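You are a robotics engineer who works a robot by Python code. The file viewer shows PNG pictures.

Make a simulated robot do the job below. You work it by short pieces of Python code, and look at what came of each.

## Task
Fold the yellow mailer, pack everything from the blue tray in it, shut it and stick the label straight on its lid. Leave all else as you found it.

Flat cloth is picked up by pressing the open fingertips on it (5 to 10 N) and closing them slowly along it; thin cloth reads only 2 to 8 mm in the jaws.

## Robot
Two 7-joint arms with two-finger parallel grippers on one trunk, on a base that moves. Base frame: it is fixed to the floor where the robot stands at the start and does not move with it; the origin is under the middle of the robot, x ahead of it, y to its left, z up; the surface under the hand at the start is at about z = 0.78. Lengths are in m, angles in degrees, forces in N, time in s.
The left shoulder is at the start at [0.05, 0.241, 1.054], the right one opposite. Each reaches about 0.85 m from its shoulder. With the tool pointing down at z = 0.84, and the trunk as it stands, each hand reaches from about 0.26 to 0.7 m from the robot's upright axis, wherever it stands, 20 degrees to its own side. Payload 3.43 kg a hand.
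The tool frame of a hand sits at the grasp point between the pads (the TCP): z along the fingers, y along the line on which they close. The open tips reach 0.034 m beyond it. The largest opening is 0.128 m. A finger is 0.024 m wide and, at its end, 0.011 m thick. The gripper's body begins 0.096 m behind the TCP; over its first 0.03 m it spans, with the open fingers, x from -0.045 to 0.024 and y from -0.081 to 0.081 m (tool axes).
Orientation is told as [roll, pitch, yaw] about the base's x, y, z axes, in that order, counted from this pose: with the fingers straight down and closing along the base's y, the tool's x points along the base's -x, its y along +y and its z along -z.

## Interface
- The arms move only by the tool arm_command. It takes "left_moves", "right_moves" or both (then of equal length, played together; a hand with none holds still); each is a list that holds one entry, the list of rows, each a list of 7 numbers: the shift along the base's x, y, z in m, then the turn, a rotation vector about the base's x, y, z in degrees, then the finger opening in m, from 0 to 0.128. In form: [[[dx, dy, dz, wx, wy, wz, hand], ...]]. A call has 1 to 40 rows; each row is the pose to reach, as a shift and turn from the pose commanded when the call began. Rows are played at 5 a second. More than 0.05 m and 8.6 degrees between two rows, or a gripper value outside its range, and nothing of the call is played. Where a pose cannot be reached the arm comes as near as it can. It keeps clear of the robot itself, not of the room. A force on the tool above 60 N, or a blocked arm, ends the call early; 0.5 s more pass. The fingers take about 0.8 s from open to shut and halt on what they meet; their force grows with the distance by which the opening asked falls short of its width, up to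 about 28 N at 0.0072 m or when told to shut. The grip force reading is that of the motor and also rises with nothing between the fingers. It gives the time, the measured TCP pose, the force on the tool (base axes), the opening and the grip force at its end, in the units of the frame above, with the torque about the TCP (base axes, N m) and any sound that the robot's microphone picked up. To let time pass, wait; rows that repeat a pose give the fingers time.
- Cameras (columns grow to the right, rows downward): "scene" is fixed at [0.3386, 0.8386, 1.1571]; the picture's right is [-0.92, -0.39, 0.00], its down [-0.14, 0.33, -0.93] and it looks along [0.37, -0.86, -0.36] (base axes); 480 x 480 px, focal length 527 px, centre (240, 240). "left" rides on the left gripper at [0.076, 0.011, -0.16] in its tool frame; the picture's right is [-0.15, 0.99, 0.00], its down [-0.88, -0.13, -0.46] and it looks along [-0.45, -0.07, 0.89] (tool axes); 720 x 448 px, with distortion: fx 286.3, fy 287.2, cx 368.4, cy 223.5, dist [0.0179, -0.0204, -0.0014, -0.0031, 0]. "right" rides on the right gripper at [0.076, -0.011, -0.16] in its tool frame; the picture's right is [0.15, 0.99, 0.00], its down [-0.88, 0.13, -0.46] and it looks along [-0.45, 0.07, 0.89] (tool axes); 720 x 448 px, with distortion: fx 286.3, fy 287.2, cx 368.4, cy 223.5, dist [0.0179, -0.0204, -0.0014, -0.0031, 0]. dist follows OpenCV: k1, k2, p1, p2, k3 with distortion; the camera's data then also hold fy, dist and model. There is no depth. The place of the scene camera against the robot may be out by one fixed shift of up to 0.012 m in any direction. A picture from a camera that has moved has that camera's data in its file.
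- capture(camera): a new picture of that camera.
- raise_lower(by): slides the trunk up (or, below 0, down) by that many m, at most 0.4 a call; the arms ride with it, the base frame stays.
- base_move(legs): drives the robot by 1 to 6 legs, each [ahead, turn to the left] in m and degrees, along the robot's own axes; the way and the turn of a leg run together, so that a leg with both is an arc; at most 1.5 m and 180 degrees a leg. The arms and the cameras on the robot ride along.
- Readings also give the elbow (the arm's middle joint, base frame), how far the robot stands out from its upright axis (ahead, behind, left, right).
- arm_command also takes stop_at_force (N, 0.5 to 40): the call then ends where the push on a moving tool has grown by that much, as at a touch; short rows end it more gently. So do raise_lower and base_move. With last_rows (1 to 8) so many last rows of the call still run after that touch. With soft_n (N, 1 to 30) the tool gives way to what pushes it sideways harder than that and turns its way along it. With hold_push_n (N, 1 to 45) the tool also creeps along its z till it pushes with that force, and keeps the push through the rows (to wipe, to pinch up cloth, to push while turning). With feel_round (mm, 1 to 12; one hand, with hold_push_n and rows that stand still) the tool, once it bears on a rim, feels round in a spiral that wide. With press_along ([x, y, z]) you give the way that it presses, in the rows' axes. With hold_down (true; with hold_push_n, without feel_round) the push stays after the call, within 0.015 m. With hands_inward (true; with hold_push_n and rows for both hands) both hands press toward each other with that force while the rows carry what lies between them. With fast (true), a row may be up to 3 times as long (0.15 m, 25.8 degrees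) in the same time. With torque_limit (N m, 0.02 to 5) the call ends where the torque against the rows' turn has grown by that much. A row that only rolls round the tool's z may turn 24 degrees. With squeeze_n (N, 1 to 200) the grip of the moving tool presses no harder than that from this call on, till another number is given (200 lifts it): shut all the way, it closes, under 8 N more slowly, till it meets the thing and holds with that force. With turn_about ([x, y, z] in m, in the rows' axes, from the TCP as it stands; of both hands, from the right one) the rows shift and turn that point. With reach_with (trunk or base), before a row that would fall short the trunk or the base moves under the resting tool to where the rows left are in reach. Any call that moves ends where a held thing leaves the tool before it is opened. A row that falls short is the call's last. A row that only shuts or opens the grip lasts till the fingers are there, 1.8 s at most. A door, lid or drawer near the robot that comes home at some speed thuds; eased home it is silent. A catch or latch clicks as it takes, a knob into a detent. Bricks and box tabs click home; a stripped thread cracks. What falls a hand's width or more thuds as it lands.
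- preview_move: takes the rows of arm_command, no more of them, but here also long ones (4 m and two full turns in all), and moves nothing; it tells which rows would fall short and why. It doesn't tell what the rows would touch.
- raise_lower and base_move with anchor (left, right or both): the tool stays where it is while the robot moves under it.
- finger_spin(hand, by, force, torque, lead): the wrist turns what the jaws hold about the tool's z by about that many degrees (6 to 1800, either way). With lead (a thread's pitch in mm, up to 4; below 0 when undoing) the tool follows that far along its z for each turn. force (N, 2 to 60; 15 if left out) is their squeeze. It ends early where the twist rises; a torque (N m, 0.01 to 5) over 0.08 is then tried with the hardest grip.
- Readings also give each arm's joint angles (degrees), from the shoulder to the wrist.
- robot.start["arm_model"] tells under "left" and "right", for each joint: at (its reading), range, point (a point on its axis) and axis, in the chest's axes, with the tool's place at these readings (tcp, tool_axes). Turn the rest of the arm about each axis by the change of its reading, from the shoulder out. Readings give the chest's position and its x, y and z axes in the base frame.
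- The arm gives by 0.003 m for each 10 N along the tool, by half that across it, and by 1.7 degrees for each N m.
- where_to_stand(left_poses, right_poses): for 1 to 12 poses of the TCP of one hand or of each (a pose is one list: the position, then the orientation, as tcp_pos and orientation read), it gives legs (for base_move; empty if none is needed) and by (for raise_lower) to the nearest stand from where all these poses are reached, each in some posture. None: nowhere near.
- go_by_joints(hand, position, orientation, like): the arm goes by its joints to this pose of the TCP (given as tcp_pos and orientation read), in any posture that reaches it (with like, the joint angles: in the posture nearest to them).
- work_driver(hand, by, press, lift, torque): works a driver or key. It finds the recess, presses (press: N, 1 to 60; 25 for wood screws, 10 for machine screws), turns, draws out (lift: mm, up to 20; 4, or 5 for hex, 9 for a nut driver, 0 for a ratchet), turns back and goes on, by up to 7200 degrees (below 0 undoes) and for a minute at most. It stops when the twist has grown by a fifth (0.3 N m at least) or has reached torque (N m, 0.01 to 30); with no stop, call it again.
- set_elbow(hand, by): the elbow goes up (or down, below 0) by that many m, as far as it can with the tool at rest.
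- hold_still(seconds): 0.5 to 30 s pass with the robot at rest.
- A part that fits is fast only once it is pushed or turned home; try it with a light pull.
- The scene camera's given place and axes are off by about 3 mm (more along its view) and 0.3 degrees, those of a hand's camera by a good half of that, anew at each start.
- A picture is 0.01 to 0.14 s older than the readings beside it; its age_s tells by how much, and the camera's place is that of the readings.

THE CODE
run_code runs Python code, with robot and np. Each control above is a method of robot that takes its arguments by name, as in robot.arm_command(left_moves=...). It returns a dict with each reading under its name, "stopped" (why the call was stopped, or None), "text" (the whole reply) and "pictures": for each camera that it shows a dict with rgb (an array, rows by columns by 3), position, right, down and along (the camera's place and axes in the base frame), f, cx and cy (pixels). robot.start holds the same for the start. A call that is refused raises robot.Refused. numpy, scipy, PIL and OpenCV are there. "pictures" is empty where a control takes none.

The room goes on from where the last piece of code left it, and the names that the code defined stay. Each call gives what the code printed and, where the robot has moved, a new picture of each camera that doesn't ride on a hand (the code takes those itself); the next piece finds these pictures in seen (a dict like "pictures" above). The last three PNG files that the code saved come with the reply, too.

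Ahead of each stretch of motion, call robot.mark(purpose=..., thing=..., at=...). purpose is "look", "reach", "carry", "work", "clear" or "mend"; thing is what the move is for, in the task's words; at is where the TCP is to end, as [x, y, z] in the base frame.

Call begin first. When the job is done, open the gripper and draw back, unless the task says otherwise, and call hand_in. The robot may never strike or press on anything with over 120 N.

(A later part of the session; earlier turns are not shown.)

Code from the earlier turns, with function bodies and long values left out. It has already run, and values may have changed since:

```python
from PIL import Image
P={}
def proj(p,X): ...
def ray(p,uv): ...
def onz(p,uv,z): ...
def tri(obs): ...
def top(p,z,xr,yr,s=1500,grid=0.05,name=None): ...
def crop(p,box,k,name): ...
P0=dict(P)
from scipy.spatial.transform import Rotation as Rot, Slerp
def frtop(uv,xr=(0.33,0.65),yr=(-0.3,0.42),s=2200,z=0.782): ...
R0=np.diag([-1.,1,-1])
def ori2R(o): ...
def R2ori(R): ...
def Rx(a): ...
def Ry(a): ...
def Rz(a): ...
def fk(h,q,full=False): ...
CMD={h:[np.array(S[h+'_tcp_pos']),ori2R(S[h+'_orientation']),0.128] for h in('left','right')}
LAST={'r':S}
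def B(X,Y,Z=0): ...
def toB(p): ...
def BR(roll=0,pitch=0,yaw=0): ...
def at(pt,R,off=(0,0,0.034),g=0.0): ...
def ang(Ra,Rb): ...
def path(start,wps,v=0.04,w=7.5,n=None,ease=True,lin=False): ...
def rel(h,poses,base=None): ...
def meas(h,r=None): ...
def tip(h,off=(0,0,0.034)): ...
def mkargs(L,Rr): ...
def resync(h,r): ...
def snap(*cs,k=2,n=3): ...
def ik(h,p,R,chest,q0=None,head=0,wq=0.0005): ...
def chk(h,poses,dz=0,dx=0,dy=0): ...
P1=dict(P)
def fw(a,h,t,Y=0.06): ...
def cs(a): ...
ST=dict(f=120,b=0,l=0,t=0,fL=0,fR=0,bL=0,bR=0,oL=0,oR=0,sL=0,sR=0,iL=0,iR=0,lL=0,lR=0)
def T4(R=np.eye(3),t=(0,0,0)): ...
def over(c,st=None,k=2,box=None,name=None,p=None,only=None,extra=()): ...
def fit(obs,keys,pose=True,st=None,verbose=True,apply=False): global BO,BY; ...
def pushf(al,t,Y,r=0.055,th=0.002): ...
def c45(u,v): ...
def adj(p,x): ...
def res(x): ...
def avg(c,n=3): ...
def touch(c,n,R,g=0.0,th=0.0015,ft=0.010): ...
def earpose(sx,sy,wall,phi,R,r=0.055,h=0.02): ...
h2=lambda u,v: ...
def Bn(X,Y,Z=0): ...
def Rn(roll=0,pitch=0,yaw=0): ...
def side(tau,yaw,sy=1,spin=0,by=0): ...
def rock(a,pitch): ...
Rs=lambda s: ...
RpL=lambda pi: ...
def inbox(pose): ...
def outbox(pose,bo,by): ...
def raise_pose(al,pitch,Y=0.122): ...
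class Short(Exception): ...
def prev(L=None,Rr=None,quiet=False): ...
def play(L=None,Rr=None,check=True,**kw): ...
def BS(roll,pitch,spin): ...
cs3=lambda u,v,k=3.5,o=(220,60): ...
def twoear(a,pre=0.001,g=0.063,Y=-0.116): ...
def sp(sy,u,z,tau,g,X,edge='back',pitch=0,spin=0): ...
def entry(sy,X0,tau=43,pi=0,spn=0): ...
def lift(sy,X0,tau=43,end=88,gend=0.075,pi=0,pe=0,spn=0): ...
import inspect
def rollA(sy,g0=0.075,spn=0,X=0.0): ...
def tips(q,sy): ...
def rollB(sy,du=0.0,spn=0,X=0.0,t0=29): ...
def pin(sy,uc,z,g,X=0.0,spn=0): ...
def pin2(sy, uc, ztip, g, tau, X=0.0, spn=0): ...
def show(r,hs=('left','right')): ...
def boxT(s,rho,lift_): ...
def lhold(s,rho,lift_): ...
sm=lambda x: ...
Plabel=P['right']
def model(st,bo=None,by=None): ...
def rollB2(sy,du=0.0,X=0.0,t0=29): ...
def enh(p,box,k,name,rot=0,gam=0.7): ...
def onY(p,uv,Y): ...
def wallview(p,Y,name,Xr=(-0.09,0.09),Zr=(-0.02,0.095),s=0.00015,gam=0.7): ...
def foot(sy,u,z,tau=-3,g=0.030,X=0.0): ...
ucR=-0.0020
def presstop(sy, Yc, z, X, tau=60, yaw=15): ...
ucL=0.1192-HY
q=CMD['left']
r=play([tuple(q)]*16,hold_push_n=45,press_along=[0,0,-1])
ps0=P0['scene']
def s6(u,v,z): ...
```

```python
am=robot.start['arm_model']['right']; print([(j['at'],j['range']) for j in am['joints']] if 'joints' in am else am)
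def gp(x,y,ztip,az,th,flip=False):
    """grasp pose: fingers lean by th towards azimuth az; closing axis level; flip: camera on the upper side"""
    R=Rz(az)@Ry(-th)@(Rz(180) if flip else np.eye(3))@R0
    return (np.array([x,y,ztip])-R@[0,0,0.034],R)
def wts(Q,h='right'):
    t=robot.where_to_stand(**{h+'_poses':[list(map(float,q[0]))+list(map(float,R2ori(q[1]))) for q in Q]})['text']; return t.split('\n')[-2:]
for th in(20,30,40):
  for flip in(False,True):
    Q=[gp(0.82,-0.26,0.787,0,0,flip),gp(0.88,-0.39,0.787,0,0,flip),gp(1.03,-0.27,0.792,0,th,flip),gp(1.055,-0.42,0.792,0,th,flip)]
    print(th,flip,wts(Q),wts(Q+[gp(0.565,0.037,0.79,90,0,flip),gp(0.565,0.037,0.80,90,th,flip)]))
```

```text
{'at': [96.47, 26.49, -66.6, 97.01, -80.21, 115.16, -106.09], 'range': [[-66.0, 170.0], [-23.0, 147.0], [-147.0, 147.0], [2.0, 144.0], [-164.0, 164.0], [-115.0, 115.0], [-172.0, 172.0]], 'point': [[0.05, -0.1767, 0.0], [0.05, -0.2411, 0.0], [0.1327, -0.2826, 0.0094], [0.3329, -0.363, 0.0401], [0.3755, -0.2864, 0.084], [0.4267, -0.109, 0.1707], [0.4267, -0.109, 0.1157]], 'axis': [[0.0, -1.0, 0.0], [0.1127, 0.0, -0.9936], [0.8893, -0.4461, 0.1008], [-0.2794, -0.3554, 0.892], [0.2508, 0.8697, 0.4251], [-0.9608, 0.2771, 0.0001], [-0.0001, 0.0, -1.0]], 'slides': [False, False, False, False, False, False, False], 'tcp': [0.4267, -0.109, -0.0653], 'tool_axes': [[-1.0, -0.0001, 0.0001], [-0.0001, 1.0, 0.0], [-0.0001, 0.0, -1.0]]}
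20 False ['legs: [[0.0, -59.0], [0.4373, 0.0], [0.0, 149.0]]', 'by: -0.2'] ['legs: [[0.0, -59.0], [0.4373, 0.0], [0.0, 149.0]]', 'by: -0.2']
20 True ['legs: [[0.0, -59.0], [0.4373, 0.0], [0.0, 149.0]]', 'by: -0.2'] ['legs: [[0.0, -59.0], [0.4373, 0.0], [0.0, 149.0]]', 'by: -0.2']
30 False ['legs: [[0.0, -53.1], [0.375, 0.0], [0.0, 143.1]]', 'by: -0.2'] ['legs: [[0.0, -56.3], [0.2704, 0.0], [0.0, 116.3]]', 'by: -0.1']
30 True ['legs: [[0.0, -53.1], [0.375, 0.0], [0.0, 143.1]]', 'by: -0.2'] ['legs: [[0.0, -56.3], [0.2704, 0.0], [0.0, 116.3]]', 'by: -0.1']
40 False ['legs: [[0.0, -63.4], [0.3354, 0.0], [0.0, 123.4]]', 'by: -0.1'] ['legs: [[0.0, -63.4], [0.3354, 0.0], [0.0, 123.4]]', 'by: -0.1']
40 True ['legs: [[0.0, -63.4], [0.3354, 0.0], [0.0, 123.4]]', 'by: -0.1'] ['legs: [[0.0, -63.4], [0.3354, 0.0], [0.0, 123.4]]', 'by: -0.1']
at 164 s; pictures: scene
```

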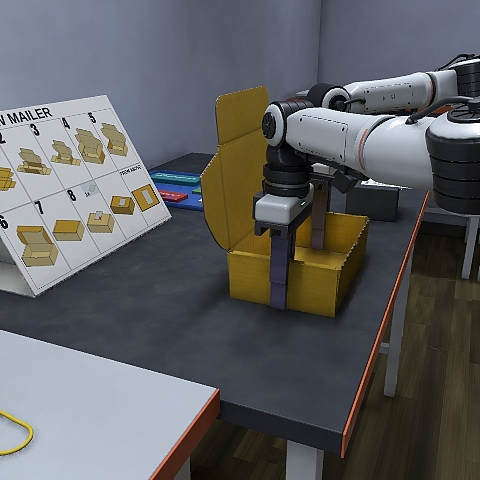

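```python
def ev(h,Q,st,z=1.15,q0=None,names=None):
    ch=np.array([st[0],st[1],z]); q=q0
    for i,p in enumerate(Q):
        best=None
        for k in range(2):
            q,ep,er=ik(h,p[0],p[1],ch,q,st[2])
        el=Rz(st[2])@fk(h,q,True)[2][3]+ch
        print('   ',(names[i] if names else ''),p[0].round(3),q.round(0).astype(int),'err %.3f %.1f'%(ep,er),'elbow',el.round(2))
q0=[80,15,-80,60,-104,88,20]
for st,th in(((0.226,0.024,12),37),((0.227,-0.066,15),30),((0.225,-0.10,25),22)):
    print(st,th)
    Q=[gp(0.82,-0.26,0.787,0,0,1),gp(0.565,0.037,0.79,90,0,1),gp(0.88,-0.39,0.787,0,0,1),gp(1.0,-0.27,0.787,0,th,1),gp(1.03,-0.42,0.787,0,th,1),gp(0.565,-0.005,0.90,90,th,1),gp(0.565,-0.005,0.79,90,th,1)]
    ev('right',Q,st,1.15,q0,['white','box','book','red','teal','over','box'])
```

```text
(0.226, 0.024, 12) 37
    white [ 0.82  -0.26   0.821] [ 71  55 -78  75 -99  84  32] err 0.000 0.0 elbow [ 0.56 -0.4   1.09]
    box [0.565 0.037 0.824] [  74   26  -91  118 -107   89   14] err 0.000 0.0 elbow [ 0.62 -0.26  1.07]
    book [ 0.88  -0.39   0.821] [ 76  47 -80  35 -95  82  -1] err 0.000 0.0 elbow [ 0.58 -0.37  1.1 ]
    red [ 0.98  -0.27   0.814] [  68   50  -80   64 -122   45   37] err 0.000 0.0 elbow [ 0.57 -0.38  1.07]
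    teal [ 1.01  -0.42   0.814] [ 66  45 -63  26 -98  43 -13] err 0.000 0.0 elbow [ 0.58 -0.36  1.06]
    over [ 0.565 -0.025  0.927] [ 62  71 -69 140 -92  57 -12] err 0.000 0.0 elbow [ 0.49 -0.46  1.1 ]
    box [ 0.565 -0.025  0.817] [  49   67  -78  133 -109   45  -17] err 0.000 0.0 elbow [ 0.49 -0.45  1.06]
(0.227, -0.066, 15) 30
    white [ 0.82  -0.26   0.821] [  71   51  -78   80 -101   85   44] err 0.000 0.0 elbow [ 0.59 -0.45  1.09]
    box [0.565 0.037 0.824] [  74   12  -91  105 -106   90   17] err 0.000 0.0 elbow [ 0.64 -0.26  1.07]
    book [ 0.88  -0.39   0.821] [ 76  52 -84  55 -94  81  17] err 0.000 0.0 elbow [ 0.59 -0.46  1.1 ]
    red [ 0.983 -0.27   0.816] [  73   43  -84   62 -118   55   42] err 0.000 0.0 elbow [ 0.61 -0.42  1.08]
    teal [ 1.013 -0.42   0.816] [  70   47  -76   40 -103   50    9] err 0.000 0.0 elbow [ 0.6  -0.44  1.08]
    over [ 0.565 -0.022  0.929] [  77   47  -80  135 -102   67   12] err 0.000 0.0 elbow [ 0.61 -0.44  1.1 ]
    box [ 0.565 -0.022  0.819] [  63   47  -89  129 -121   57    9] err 0.000 0.0 elbow [ 0.59 -0.44  1.05]
(0.225, -0.1, 25) 22
    white [ 0.82  -0.26   0.821] [ 70  64 -79  90 -99  82  51] err 0.000 0.0 elbow [ 0.62 -0.48  1.1 ]
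    box [0.565 0.037 0.824] [  75   18  -91  107 -105   89   24] err 0.000 0.0 elbow [ 0.67 -0.25  1.07]
    book [ 0.88  -0.39   0.821] [ 74  69 -85  69 -92  79  26] err 0.000 0.0 elbow [ 0.61 -0.5   1.12]
    red [ 0.987 -0.27   0.819] [  75   53  -86   64 -109   61   41] err 0.000 0.0 elbow [ 0.65 -0.43  1.1 ]
    teal [ 1.017 -0.42   0.819] [ 71  58 -80  44 -97  57  12] err 0.000 0.0 elbow [ 0.64 -0.45  1.1 ]
    over [ 0.565 -0.018  0.932] [  82   45  -82  135 -101   76   25] err 0.000 0.0 elbow [ 0.67 -0.39  1.12]
    box [ 0.565 -0.018  0.822] [  69   45  -92  130 -121   66   23] err 0.000 0.0 elbow [ 0.66 -0.39  1.07]
at 164 s; pictures: none, as the robot has not moved
```

```python
r=LAST['r']
pl_,Rl_=meas('left',r); pr_,Rr_=meas('right',r)
a=pin2(1,ucL,0.023,0.0,-3); CMD['left']=[np.array([a[0][0],a[0][1],pl_[2]-39.4*0.00054]),a[1],0.0]
a=pin2(-1,ucR,0.023,0.0,-3); CMD['right']=[np.array([a[0][0],a[0][1],pr_[2]-28.1*0.00054]),a[1],0.0]
Rv=BS(0,0,0)
l1=(np.array([0.5625,0.1585,pl_[2]+0.001]),Rv,0.0); r1=(np.array([0.570,-0.0845,pr_[2]+0.001]),Rv,0.0)
half=lambda a,b,g:((a[0]+b[0])/2,Slerp([0,1],Rot.from_matrix([a[1],b[1]]))(0.5).as_matrix(),g)
G=(np.array([0.52,-0.44,0.99]),ori2R([0,0,-112]),0.10)
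W=[(r1[0]+[0,0,0.035],Rv,0.03,0.035),(r1[0]+[0,-0.002,0.085],ori2R([0,0,-3]),0.03),(np.array([0.545,-0.21,0.975]),ori2R([0,0,-45]),0.06),G]
Rr=[half(CMD['right'],r1,0.0),r1,(r1[0],Rv,0.03)]; Rr+=path(Rr[-1],W,w=8.3)
L=[half(CMD['left'],l1,0.0),l1]+[l1]*(len(Rr)-2)
robot.mark(purpose='reach',thing='things in the blue tray',at=[0.83,-0.32,0.99])
r=play(L,Rr)
snap('scene','left','right')
```

```text
t 169.7 stopped: None
  left [0.5638, 0.1584, 0.8173] [-0.1, -0.9, 1.5] F [0.3, 0.1, 4.3] M [-0.02, -0.42, -0.01] open 0.0088 26.5 q [72, 24, -77, 69, -107, 88, -135]
  right [0.5198, -0.4426, 0.9837] [0.1, 0.1, -111.8] F [-0.1, 0.2, 0.1] M [0.0, 0.0, 0.0] open 0.0999 0.2 q [87, 57, -71, 72, -97, 105, -54]
  ! right off the aim by [-0.0002 -0.0026 -0.0063] 0.2
at 170 s; pictures: scene, scene.png, left.png, right.png
```

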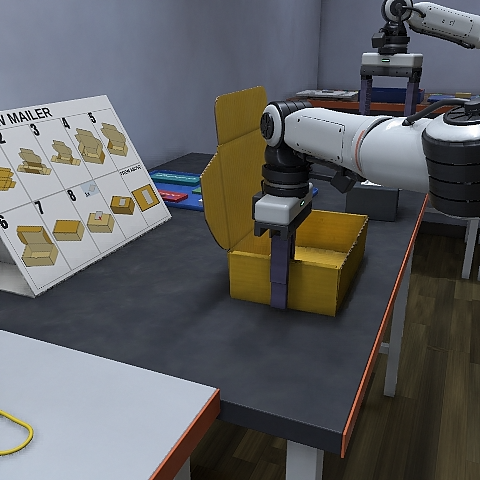

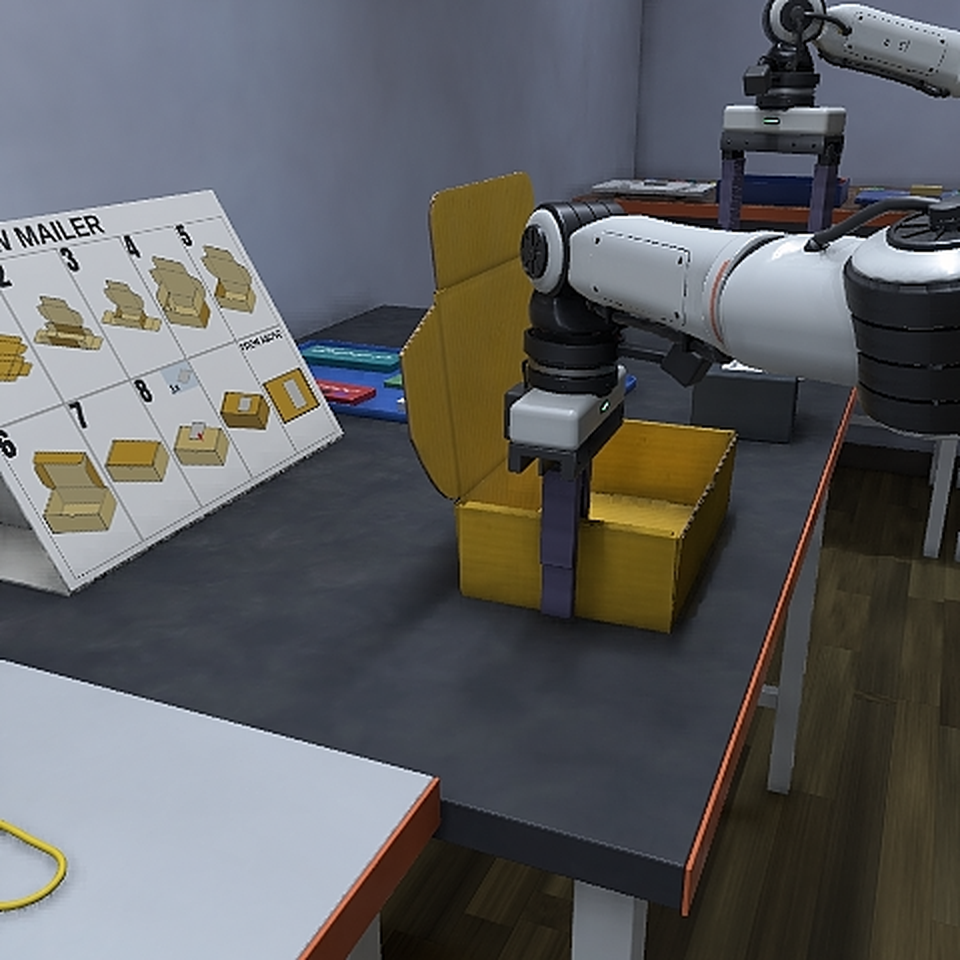

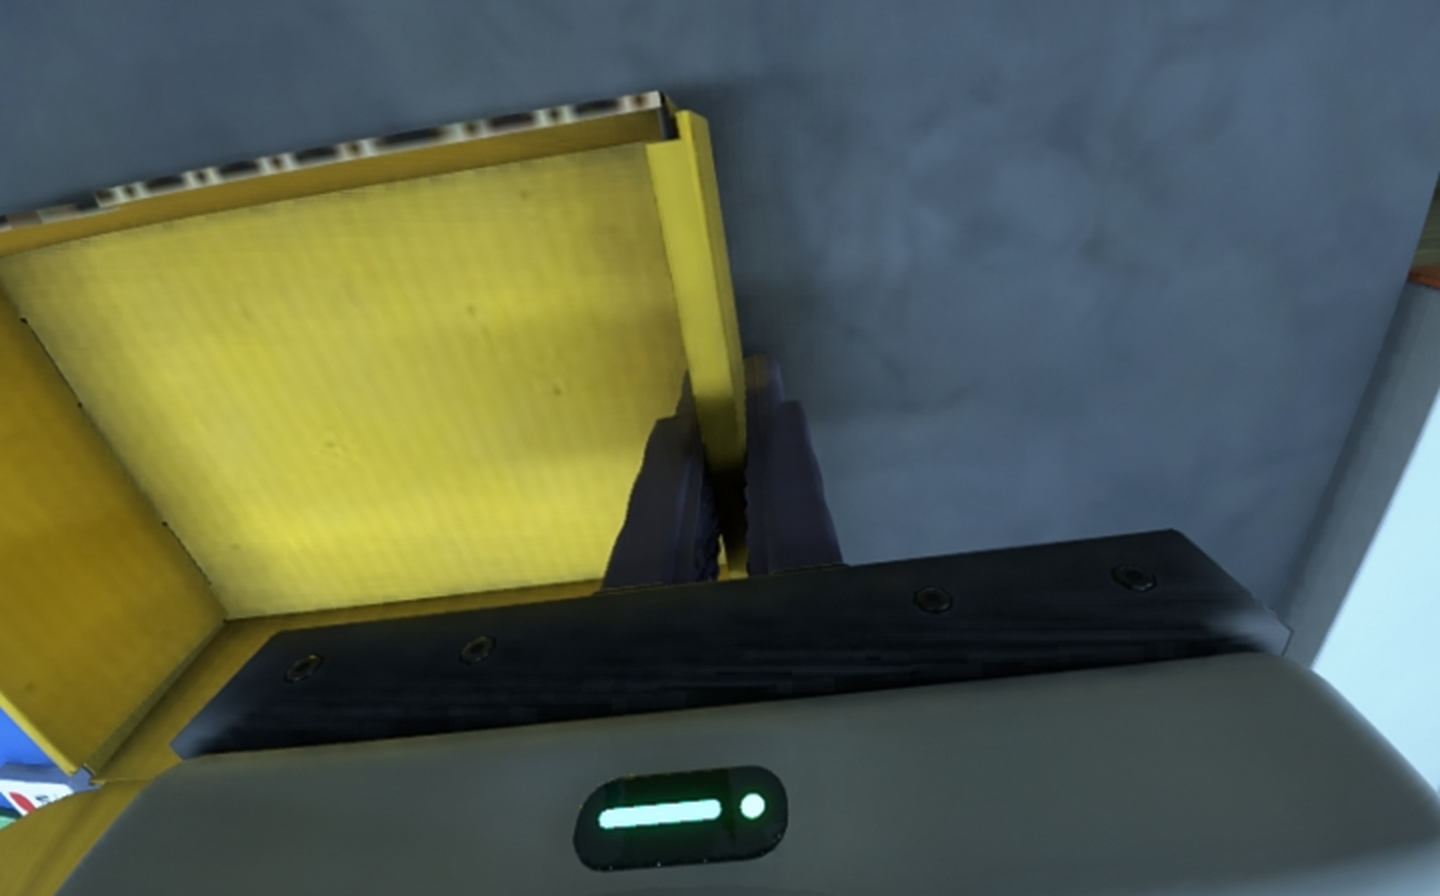

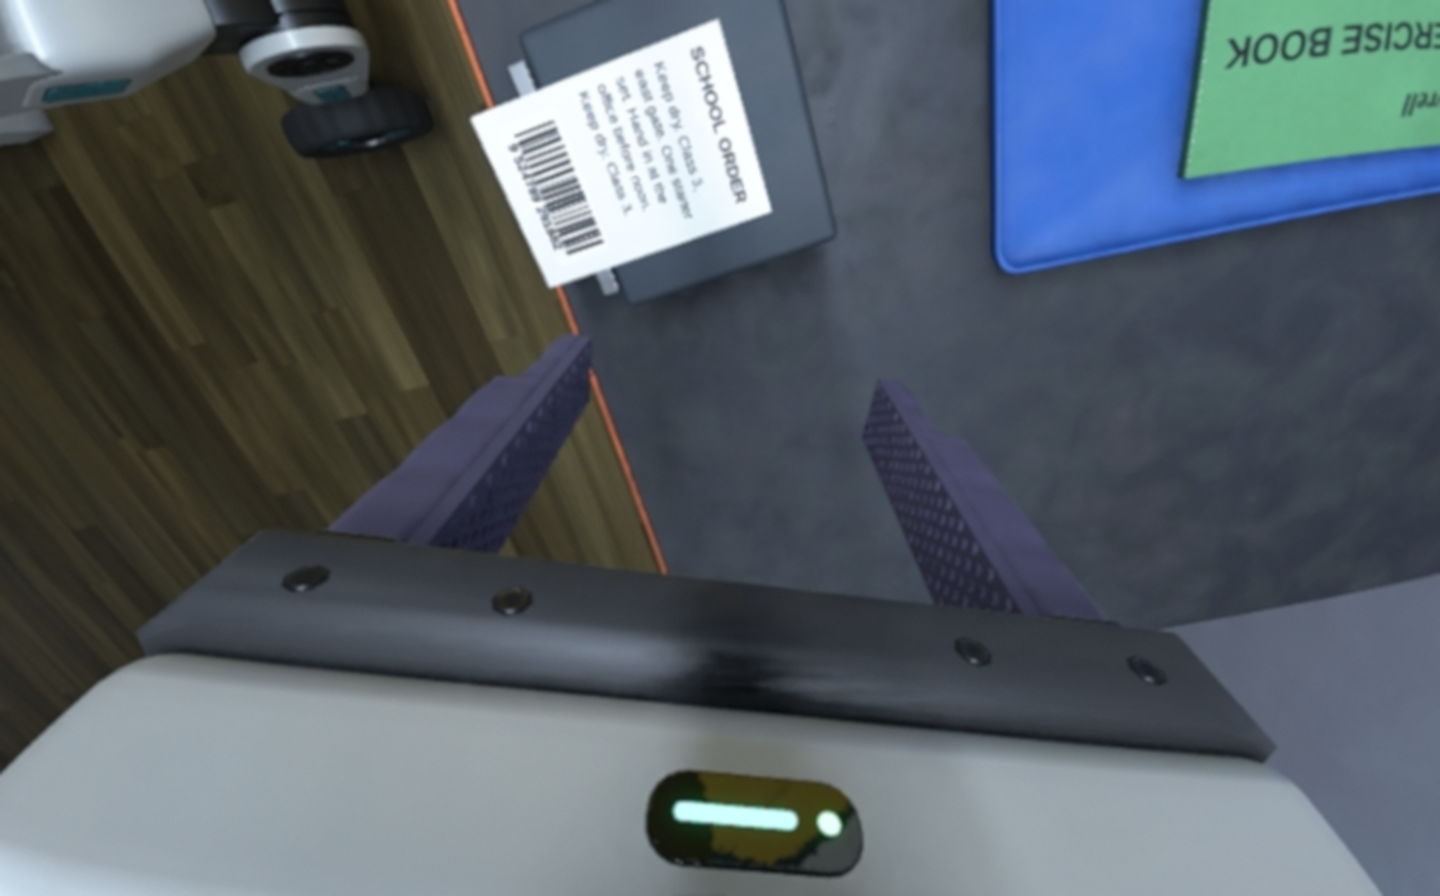

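```python
Plabel2=P['right']; resync('right',r)
for a,b in(((47,36),(552,288)),((522,9),(471,120)),((630,471),(718,19))):
    print(tri((Plabel,np.array(a)/2-0.5),(Plabel2,np.array(b)/2-0.5)) if tri.__code__.co_argcount==0 else None)
```

```text
None
None
None
at 170 s; pictures: none, as the robot has not moved
```

```python
LAB=[]
for a,b in(((47,36),(552,288)),((522,9),(471,120)),((630,471),(718,19))):
    X,e=tri([(Plabel,h2(*a)),(Plabel2,h2(*b))]); print(X.round(4),e); LAB.append(X)
print('far right',onz(Plabel2,h2(772,211),LAB[2][2]).round(4))
for a,b in(((41,213),(605,294)),((598,137),(509,65))):
    X,e=tri([(Plabel,h2(*a)),(Plabel2,h2(*b))]); print('bar',X.round(4),e)
X,e=tri([(Plabel,h2(12,280)),(Plabel2,h2(630,302))]); print('body',X.round(4),e)
print('tray corner',onz(Plabel2,h2(998,272),0.79).round(4),'book corner',onz(Plabel2,h2(1186,178),0.789).round(4),onz(Plabel2,h2(1440,147),0.789).round(4))
robot.mark(purpose='reach',thing='things in the blue tray (drive nearer, mailer kept ahead)',at=[0.83,-0.32,0.99])
r=robot.base_move(legs=[[0.11,0]],anchor='left'); LAST['r']=r; show(r); print(r['robot x, y, heading'],r['stands out'])
```

```text
[ 0.4366 -0.4044  0.8579] [array([4.1, 0.1]), array([0.3, 1.1])]
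[ 0.4281 -0.3285  0.8507] [array([ 1.6, -2.7]), array([1.5, 0.7])]
[ 0.5434 -0.3192  0.8522] [array([ 2.1, -1.5]), array([1.2, 2. ])]
far right [ 0.5492 -0.3945  0.8522]
bar [ 0.4609 -0.4131  0.8587] [array([5.1, 0.1]), array([0.1, 1.3])]
bar [ 0.4519 -0.313   0.8472] [array([ 2.1, -2.5]), array([1.9, 1.2])]
body [ 0.4705 -0.4208  0.8547] [array([7. , 0.1]), array([0.1, 1.7])]
tray corner [ 0.6772 -0.4651  0.79  ] book corner [ 0.7839 -0.4375  0.789 ] [ 0.9375 -0.451   0.789 ]
t 172.4 stopped: None
  left [0.5647, 0.1589, 0.8183] [-0.1, -0.8, 1.7] F [-1.4, -0.7, 5.8] M [-0.01, -0.5, -0.05] open 0.0088 26.3 q [68, 37, -78, 101, -108, 91, -117]
  right [0.6321, -0.439, 0.9841] [0.0, 0.2, -111.6] F [0.3, -0.5, -0.8] M [-0.01, 0.01, 0.02] open 0.0999 0.1 q [87, 57, -71, 72, -97, 105, -54]
[0.1076, -0.0023, 0.3] [0.589, 0.28, 0.479, 0.557]
at 172 s; pictures: scene
```

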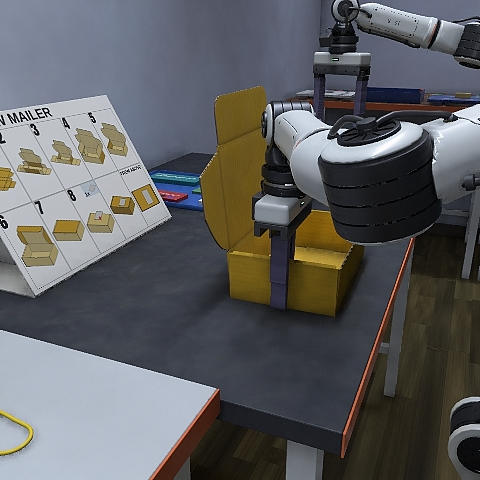

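```python
Pt1=avg('right',4)
robot.mark(purpose='carry',thing='yellow mailer (slid ahead while the robot nears the tray)',at=[0.64,0.26,0.818])
r=robot.base_move(legs=[[0.12,12]]); LAST['r']=r; show(r); print(r['robot x, y, heading'],r['stands out'],r['chest position'])
resync('left',r); resync('right',r)
snap('scene','left','right'); Pt2=P['right']
```

```text
t 174.0 stopped: None
  left [0.6411, 0.2617, 0.8186] [0.0, -0.7, 13.4] F [0.6, 0.4, 0.4] M [0.01, 0.09, -0.04] open 0.0088 25.9 q [68, 37, -78, 101, -108, 91, -117]
  right [0.8298, -0.3105, 0.9857] [0.2, 0.1, -99.7] F [-1.2, -0.2, -0.5] M [0.0, 0.0, 0.01] open 0.0999 0.0 q [87, 57, -71, 72, -97, 105, -54]
[0.2291, 0.0175, 12.1] [0.589, 0.28, 0.478, 0.556] [0.2295, 0.012, 1.1479]
at 174 s; pictures: scene, scene.png, left.png, right.png
```

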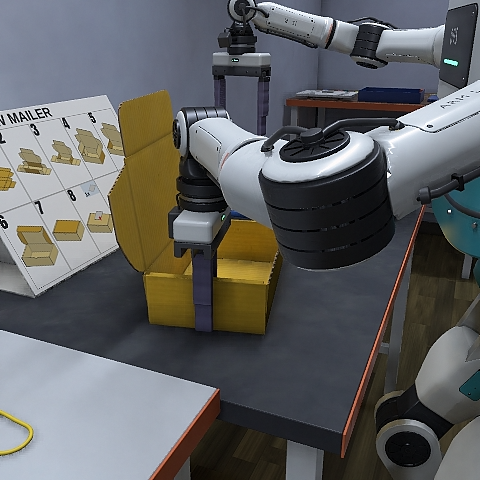

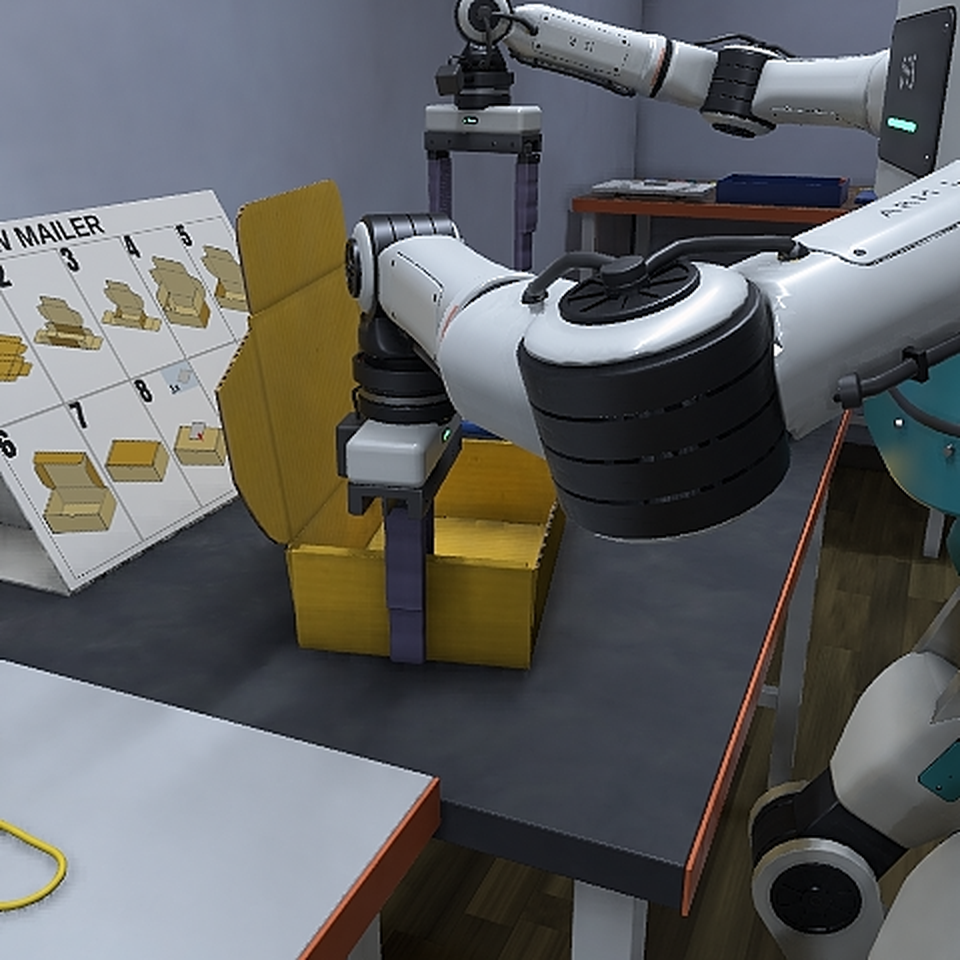

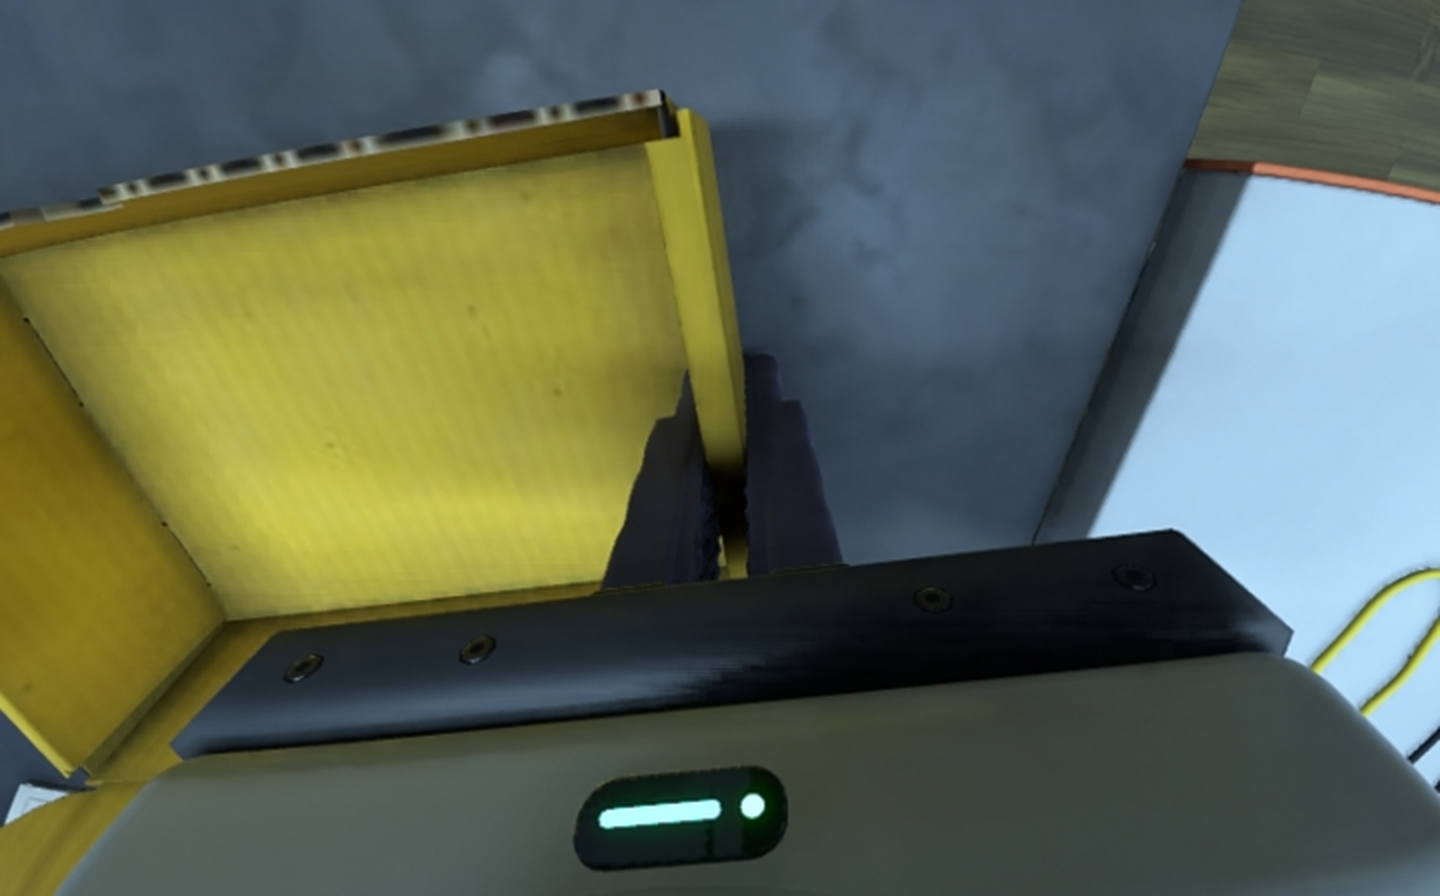

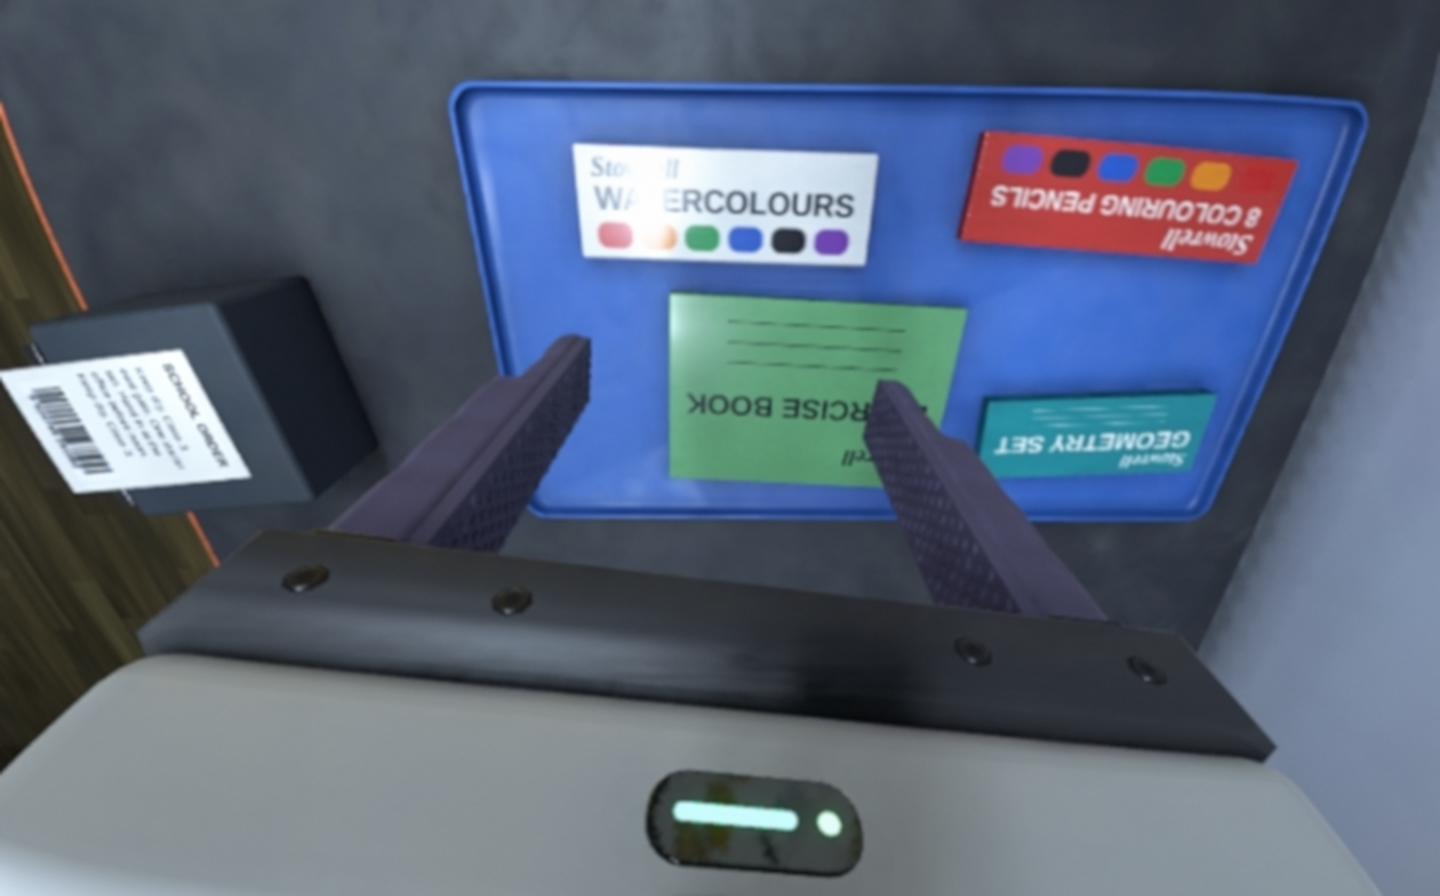

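```python
Pt2=avg('right',12)
def s6uv(u,v): return np.array([130+u/6-0.5,150+v/6-0.5])
items={'white':[((572,143),(795,358)),((879,154),(415,303)),((865,266),(482,268)),((584,257),(850,318))],
'book':[((670,294),(770,303)),((966,310),(373,252)),(None,(525,178)),((670,478),(888,228))],
'red':[((986,131),(285,295)),((1296,161),None),((1257,263),None),((963,239),(352,265))],
'teal':[((990,402),(385,198)),((1215,394),None),((1186,468),(175,135)),(None,(448,163))]}
for k,v in items.items():
    print(k)
    for a,b in v:
        if a and b: X,e=tri([(Pt2,h2(*a)),(ps0,s6uv(*b))]); print('  ',X.round(4),e)
        elif a: print('  ',onz(Pt2,h2(*a),0.794).round(4))
X,e=tri([(Pt2,h2(670,478)),(Plabel2,h2(1186,178))]); print('book NR',X.round(4),e)
top(Pt2,0.790,(0.64,1.2),(-0.52,-0.18),2400,name='a.png')
Image.fromarray(Pt1['rgb']).resize((1440,896),Image.LANCZOS).save('b.png')
```

```text
white
   [ 0.7433 -0.2291  0.7982] [array([-1.2,  0.7]), array([-0.7,  0.2])]
   [ 0.908  -0.2371  0.7988] [array([-0.5,  0.3]), array([-0.3, -0. ])]
   [ 0.9058 -0.2946  0.7981] [array([ 0.1, -0. ]), array([-0.,  0.])]
   [ 0.7415 -0.2867  0.798 ] [array([-0.7,  0.4]), array([-0.4,  0.1])]
book
   [ 0.7869 -0.3109  0.7918] [array([-2.1,  1.2]), array([-1.2,  0.2])]
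   [ 0.9725 -0.3238  0.79  ] [array([ 0.2, -0.1]), array([0.1, 0. ])]
   [ 0.7788 -0.4385  0.792 ] [array([-0.6,  0.4]), array([-0.4,  0.1])]
red
   [ 0.9631 -0.2278  0.7987] [array([-1.4,  0.6]), array([-0.6, -0.2])]
   [ 1.1438 -0.2435  0.794 ]
   [ 1.1413 -0.2986  0.794 ]
   [ 0.9606 -0.2815  0.7969] [array([-0.6,  0.2]), array([-0.3, -0.1])]
teal
   [ 0.9962 -0.3825  0.7969] [array([ 1. , -0.3]), array([0.4, 0.1])]
   [ 1.1449 -0.3821  0.794 ]
   [ 1.1378 -0.4336  0.8011] [array([ 0.1, -0. ]), array([-0.,  0.])]
book NR [ 0.7801 -0.4364  0.7946] [array([0., 0.]), array([-0. ,  0.1])]
at 174 s; pictures: a.png, b.png
```

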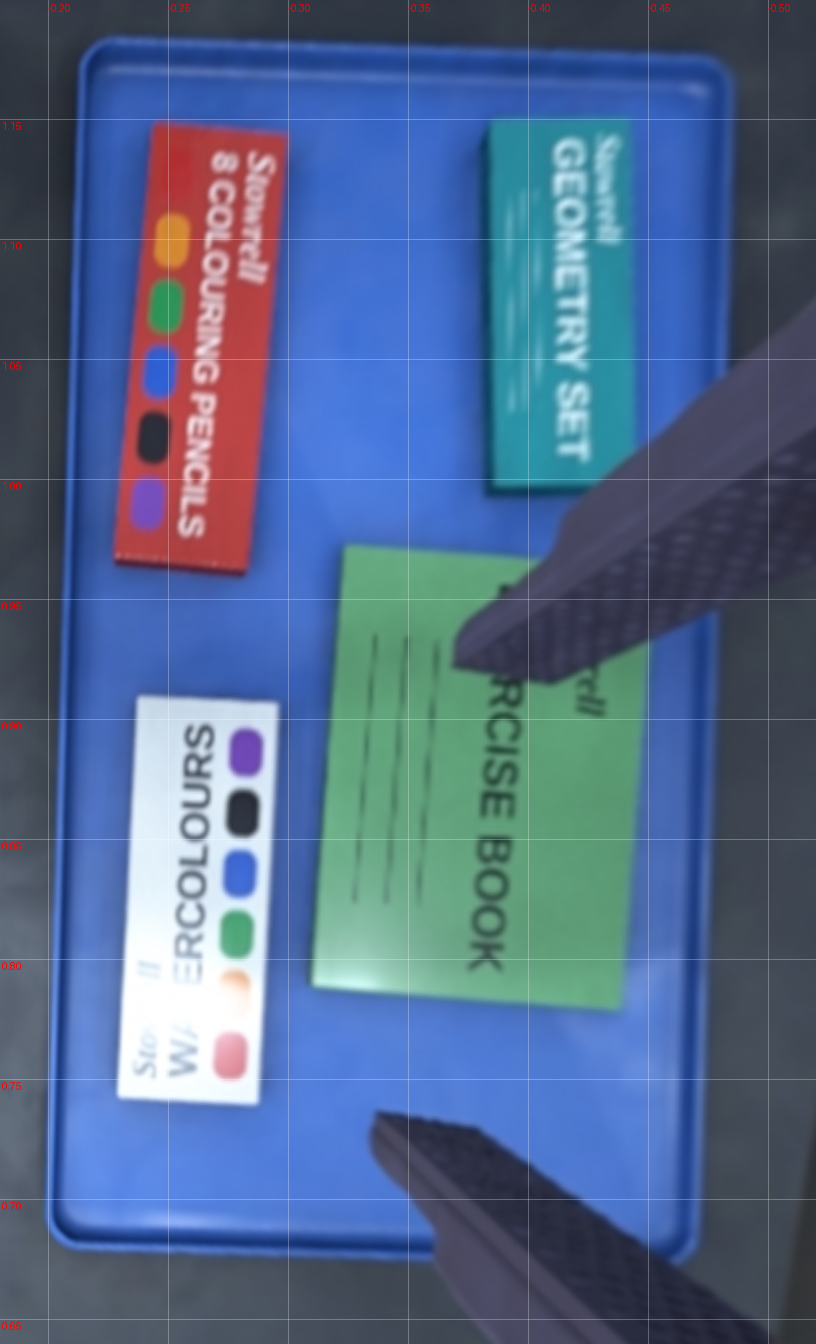

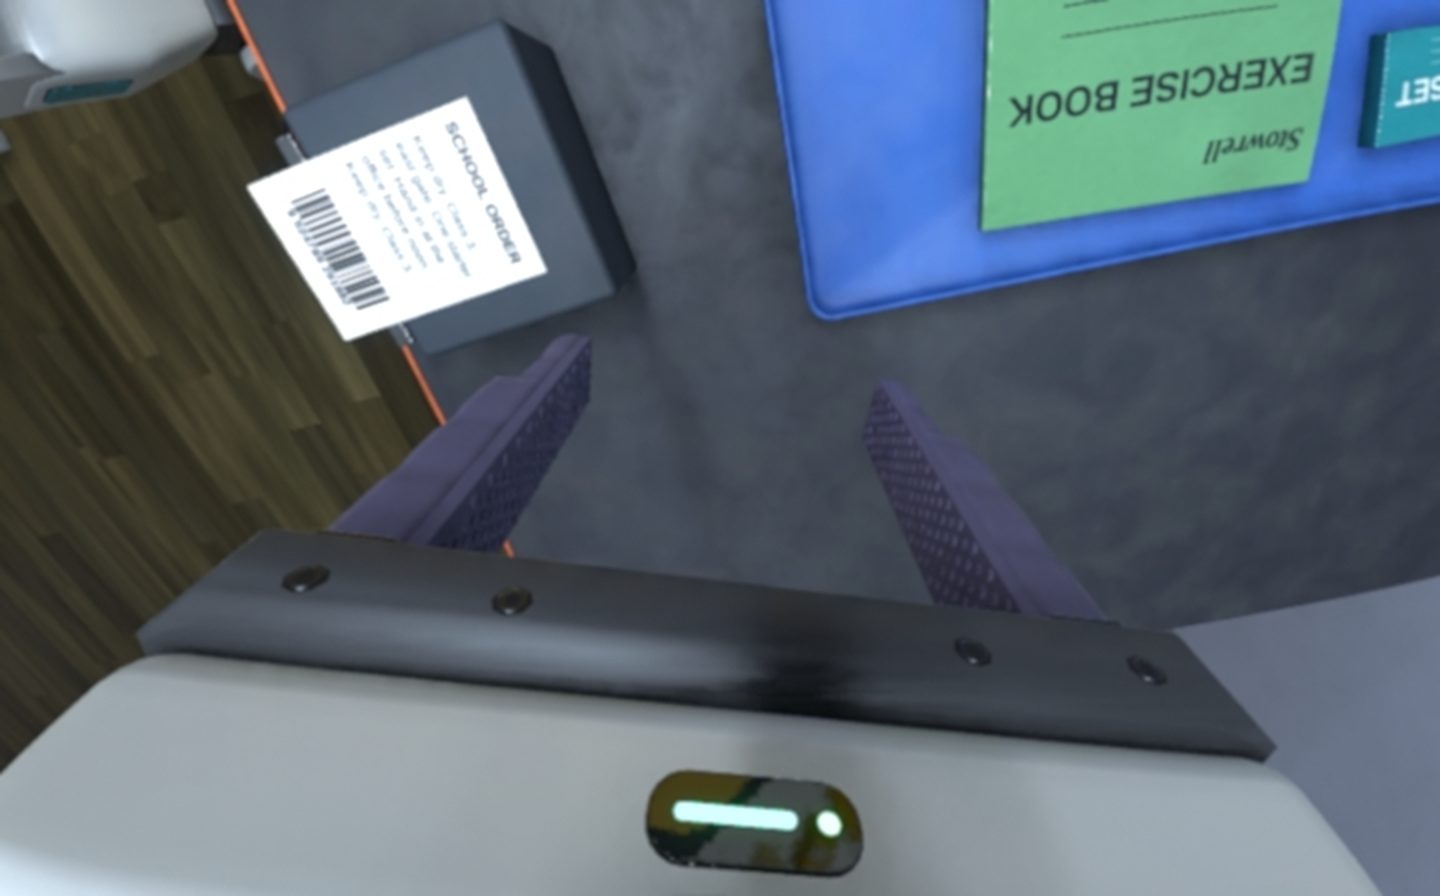

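```python
BO=np.array([0.6671,0.1432,0.782]); BY=13.2; ST.update(f=87,b=85,oL=90,oR=90,sL=90,sR=90,iL=90,iR=90,fR=90,bR=90,fL=90,bL=90,rho=0,dz=0)
def G_(x,y,ztip,az,th=0,flip=False,g=0.0): return gp(x,y,ztip,az,th,flip)+(g,)
cw=np.array([0.8247,-0.2619]); aw=-2.8
Rr=path(CMD['right'],[G_(cw[0],cw[1]-0.008,0.875,aw-25,g=0.08),G_(cw[0],cw[1],0.815,aw,g=0.072)],w=8.3)
c=CMD['left']
Lw=[(c[0]+[0,0,0.04],c[1],0.03,0.035),(c[0]+[0,0.002,0.088],c[1],0.03),at(B(-0.03,0.215,0.135),BS(0,0,0),g=0.03)]
L=[(c[0],c[1],0.03)]+path((c[0],c[1],0.03),Lw,n=len(Rr)-1)
robot.mark(purpose='reach',thing='watercolours in the blue tray',at=G_(cw[0],cw[1],0.787,aw)[0].round(3).tolist())
r=play(L,Rr)
snap('left'); P['right']=Pw1=avg('right',12); Image.fromarray(Pw1['rgb']).resize((1440,896),Image.LANCZOS).save('right.png')
P['scene']=avg('scene',4); over('scene'); over('left')
```

```text
t 178.4 stopped: None
  left [0.5861, 0.3436, 0.9493] [-0.2, -0.3, 13.3] F [0.0, 0.3, -0.4] M [0.02, 0.03, -0.02] open 0.0299 0.1 q [80, 55, -70, 113, -91, 102, -122]
  right [0.8257, -0.2621, 0.8477] [-0.1, -0.1, -3.0] F [-0.3, 0.0, -0.1] M [0.01, -0.02, 0.02] open 0.0722 0.0 q [74, 55, -76, 77, -99, 88, -144]
  ! left off the aim by [-0.0027 -0.0021 -0.0017] 0.4
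at 178 s; pictures: scene, right.png, scene.png, left.png
```

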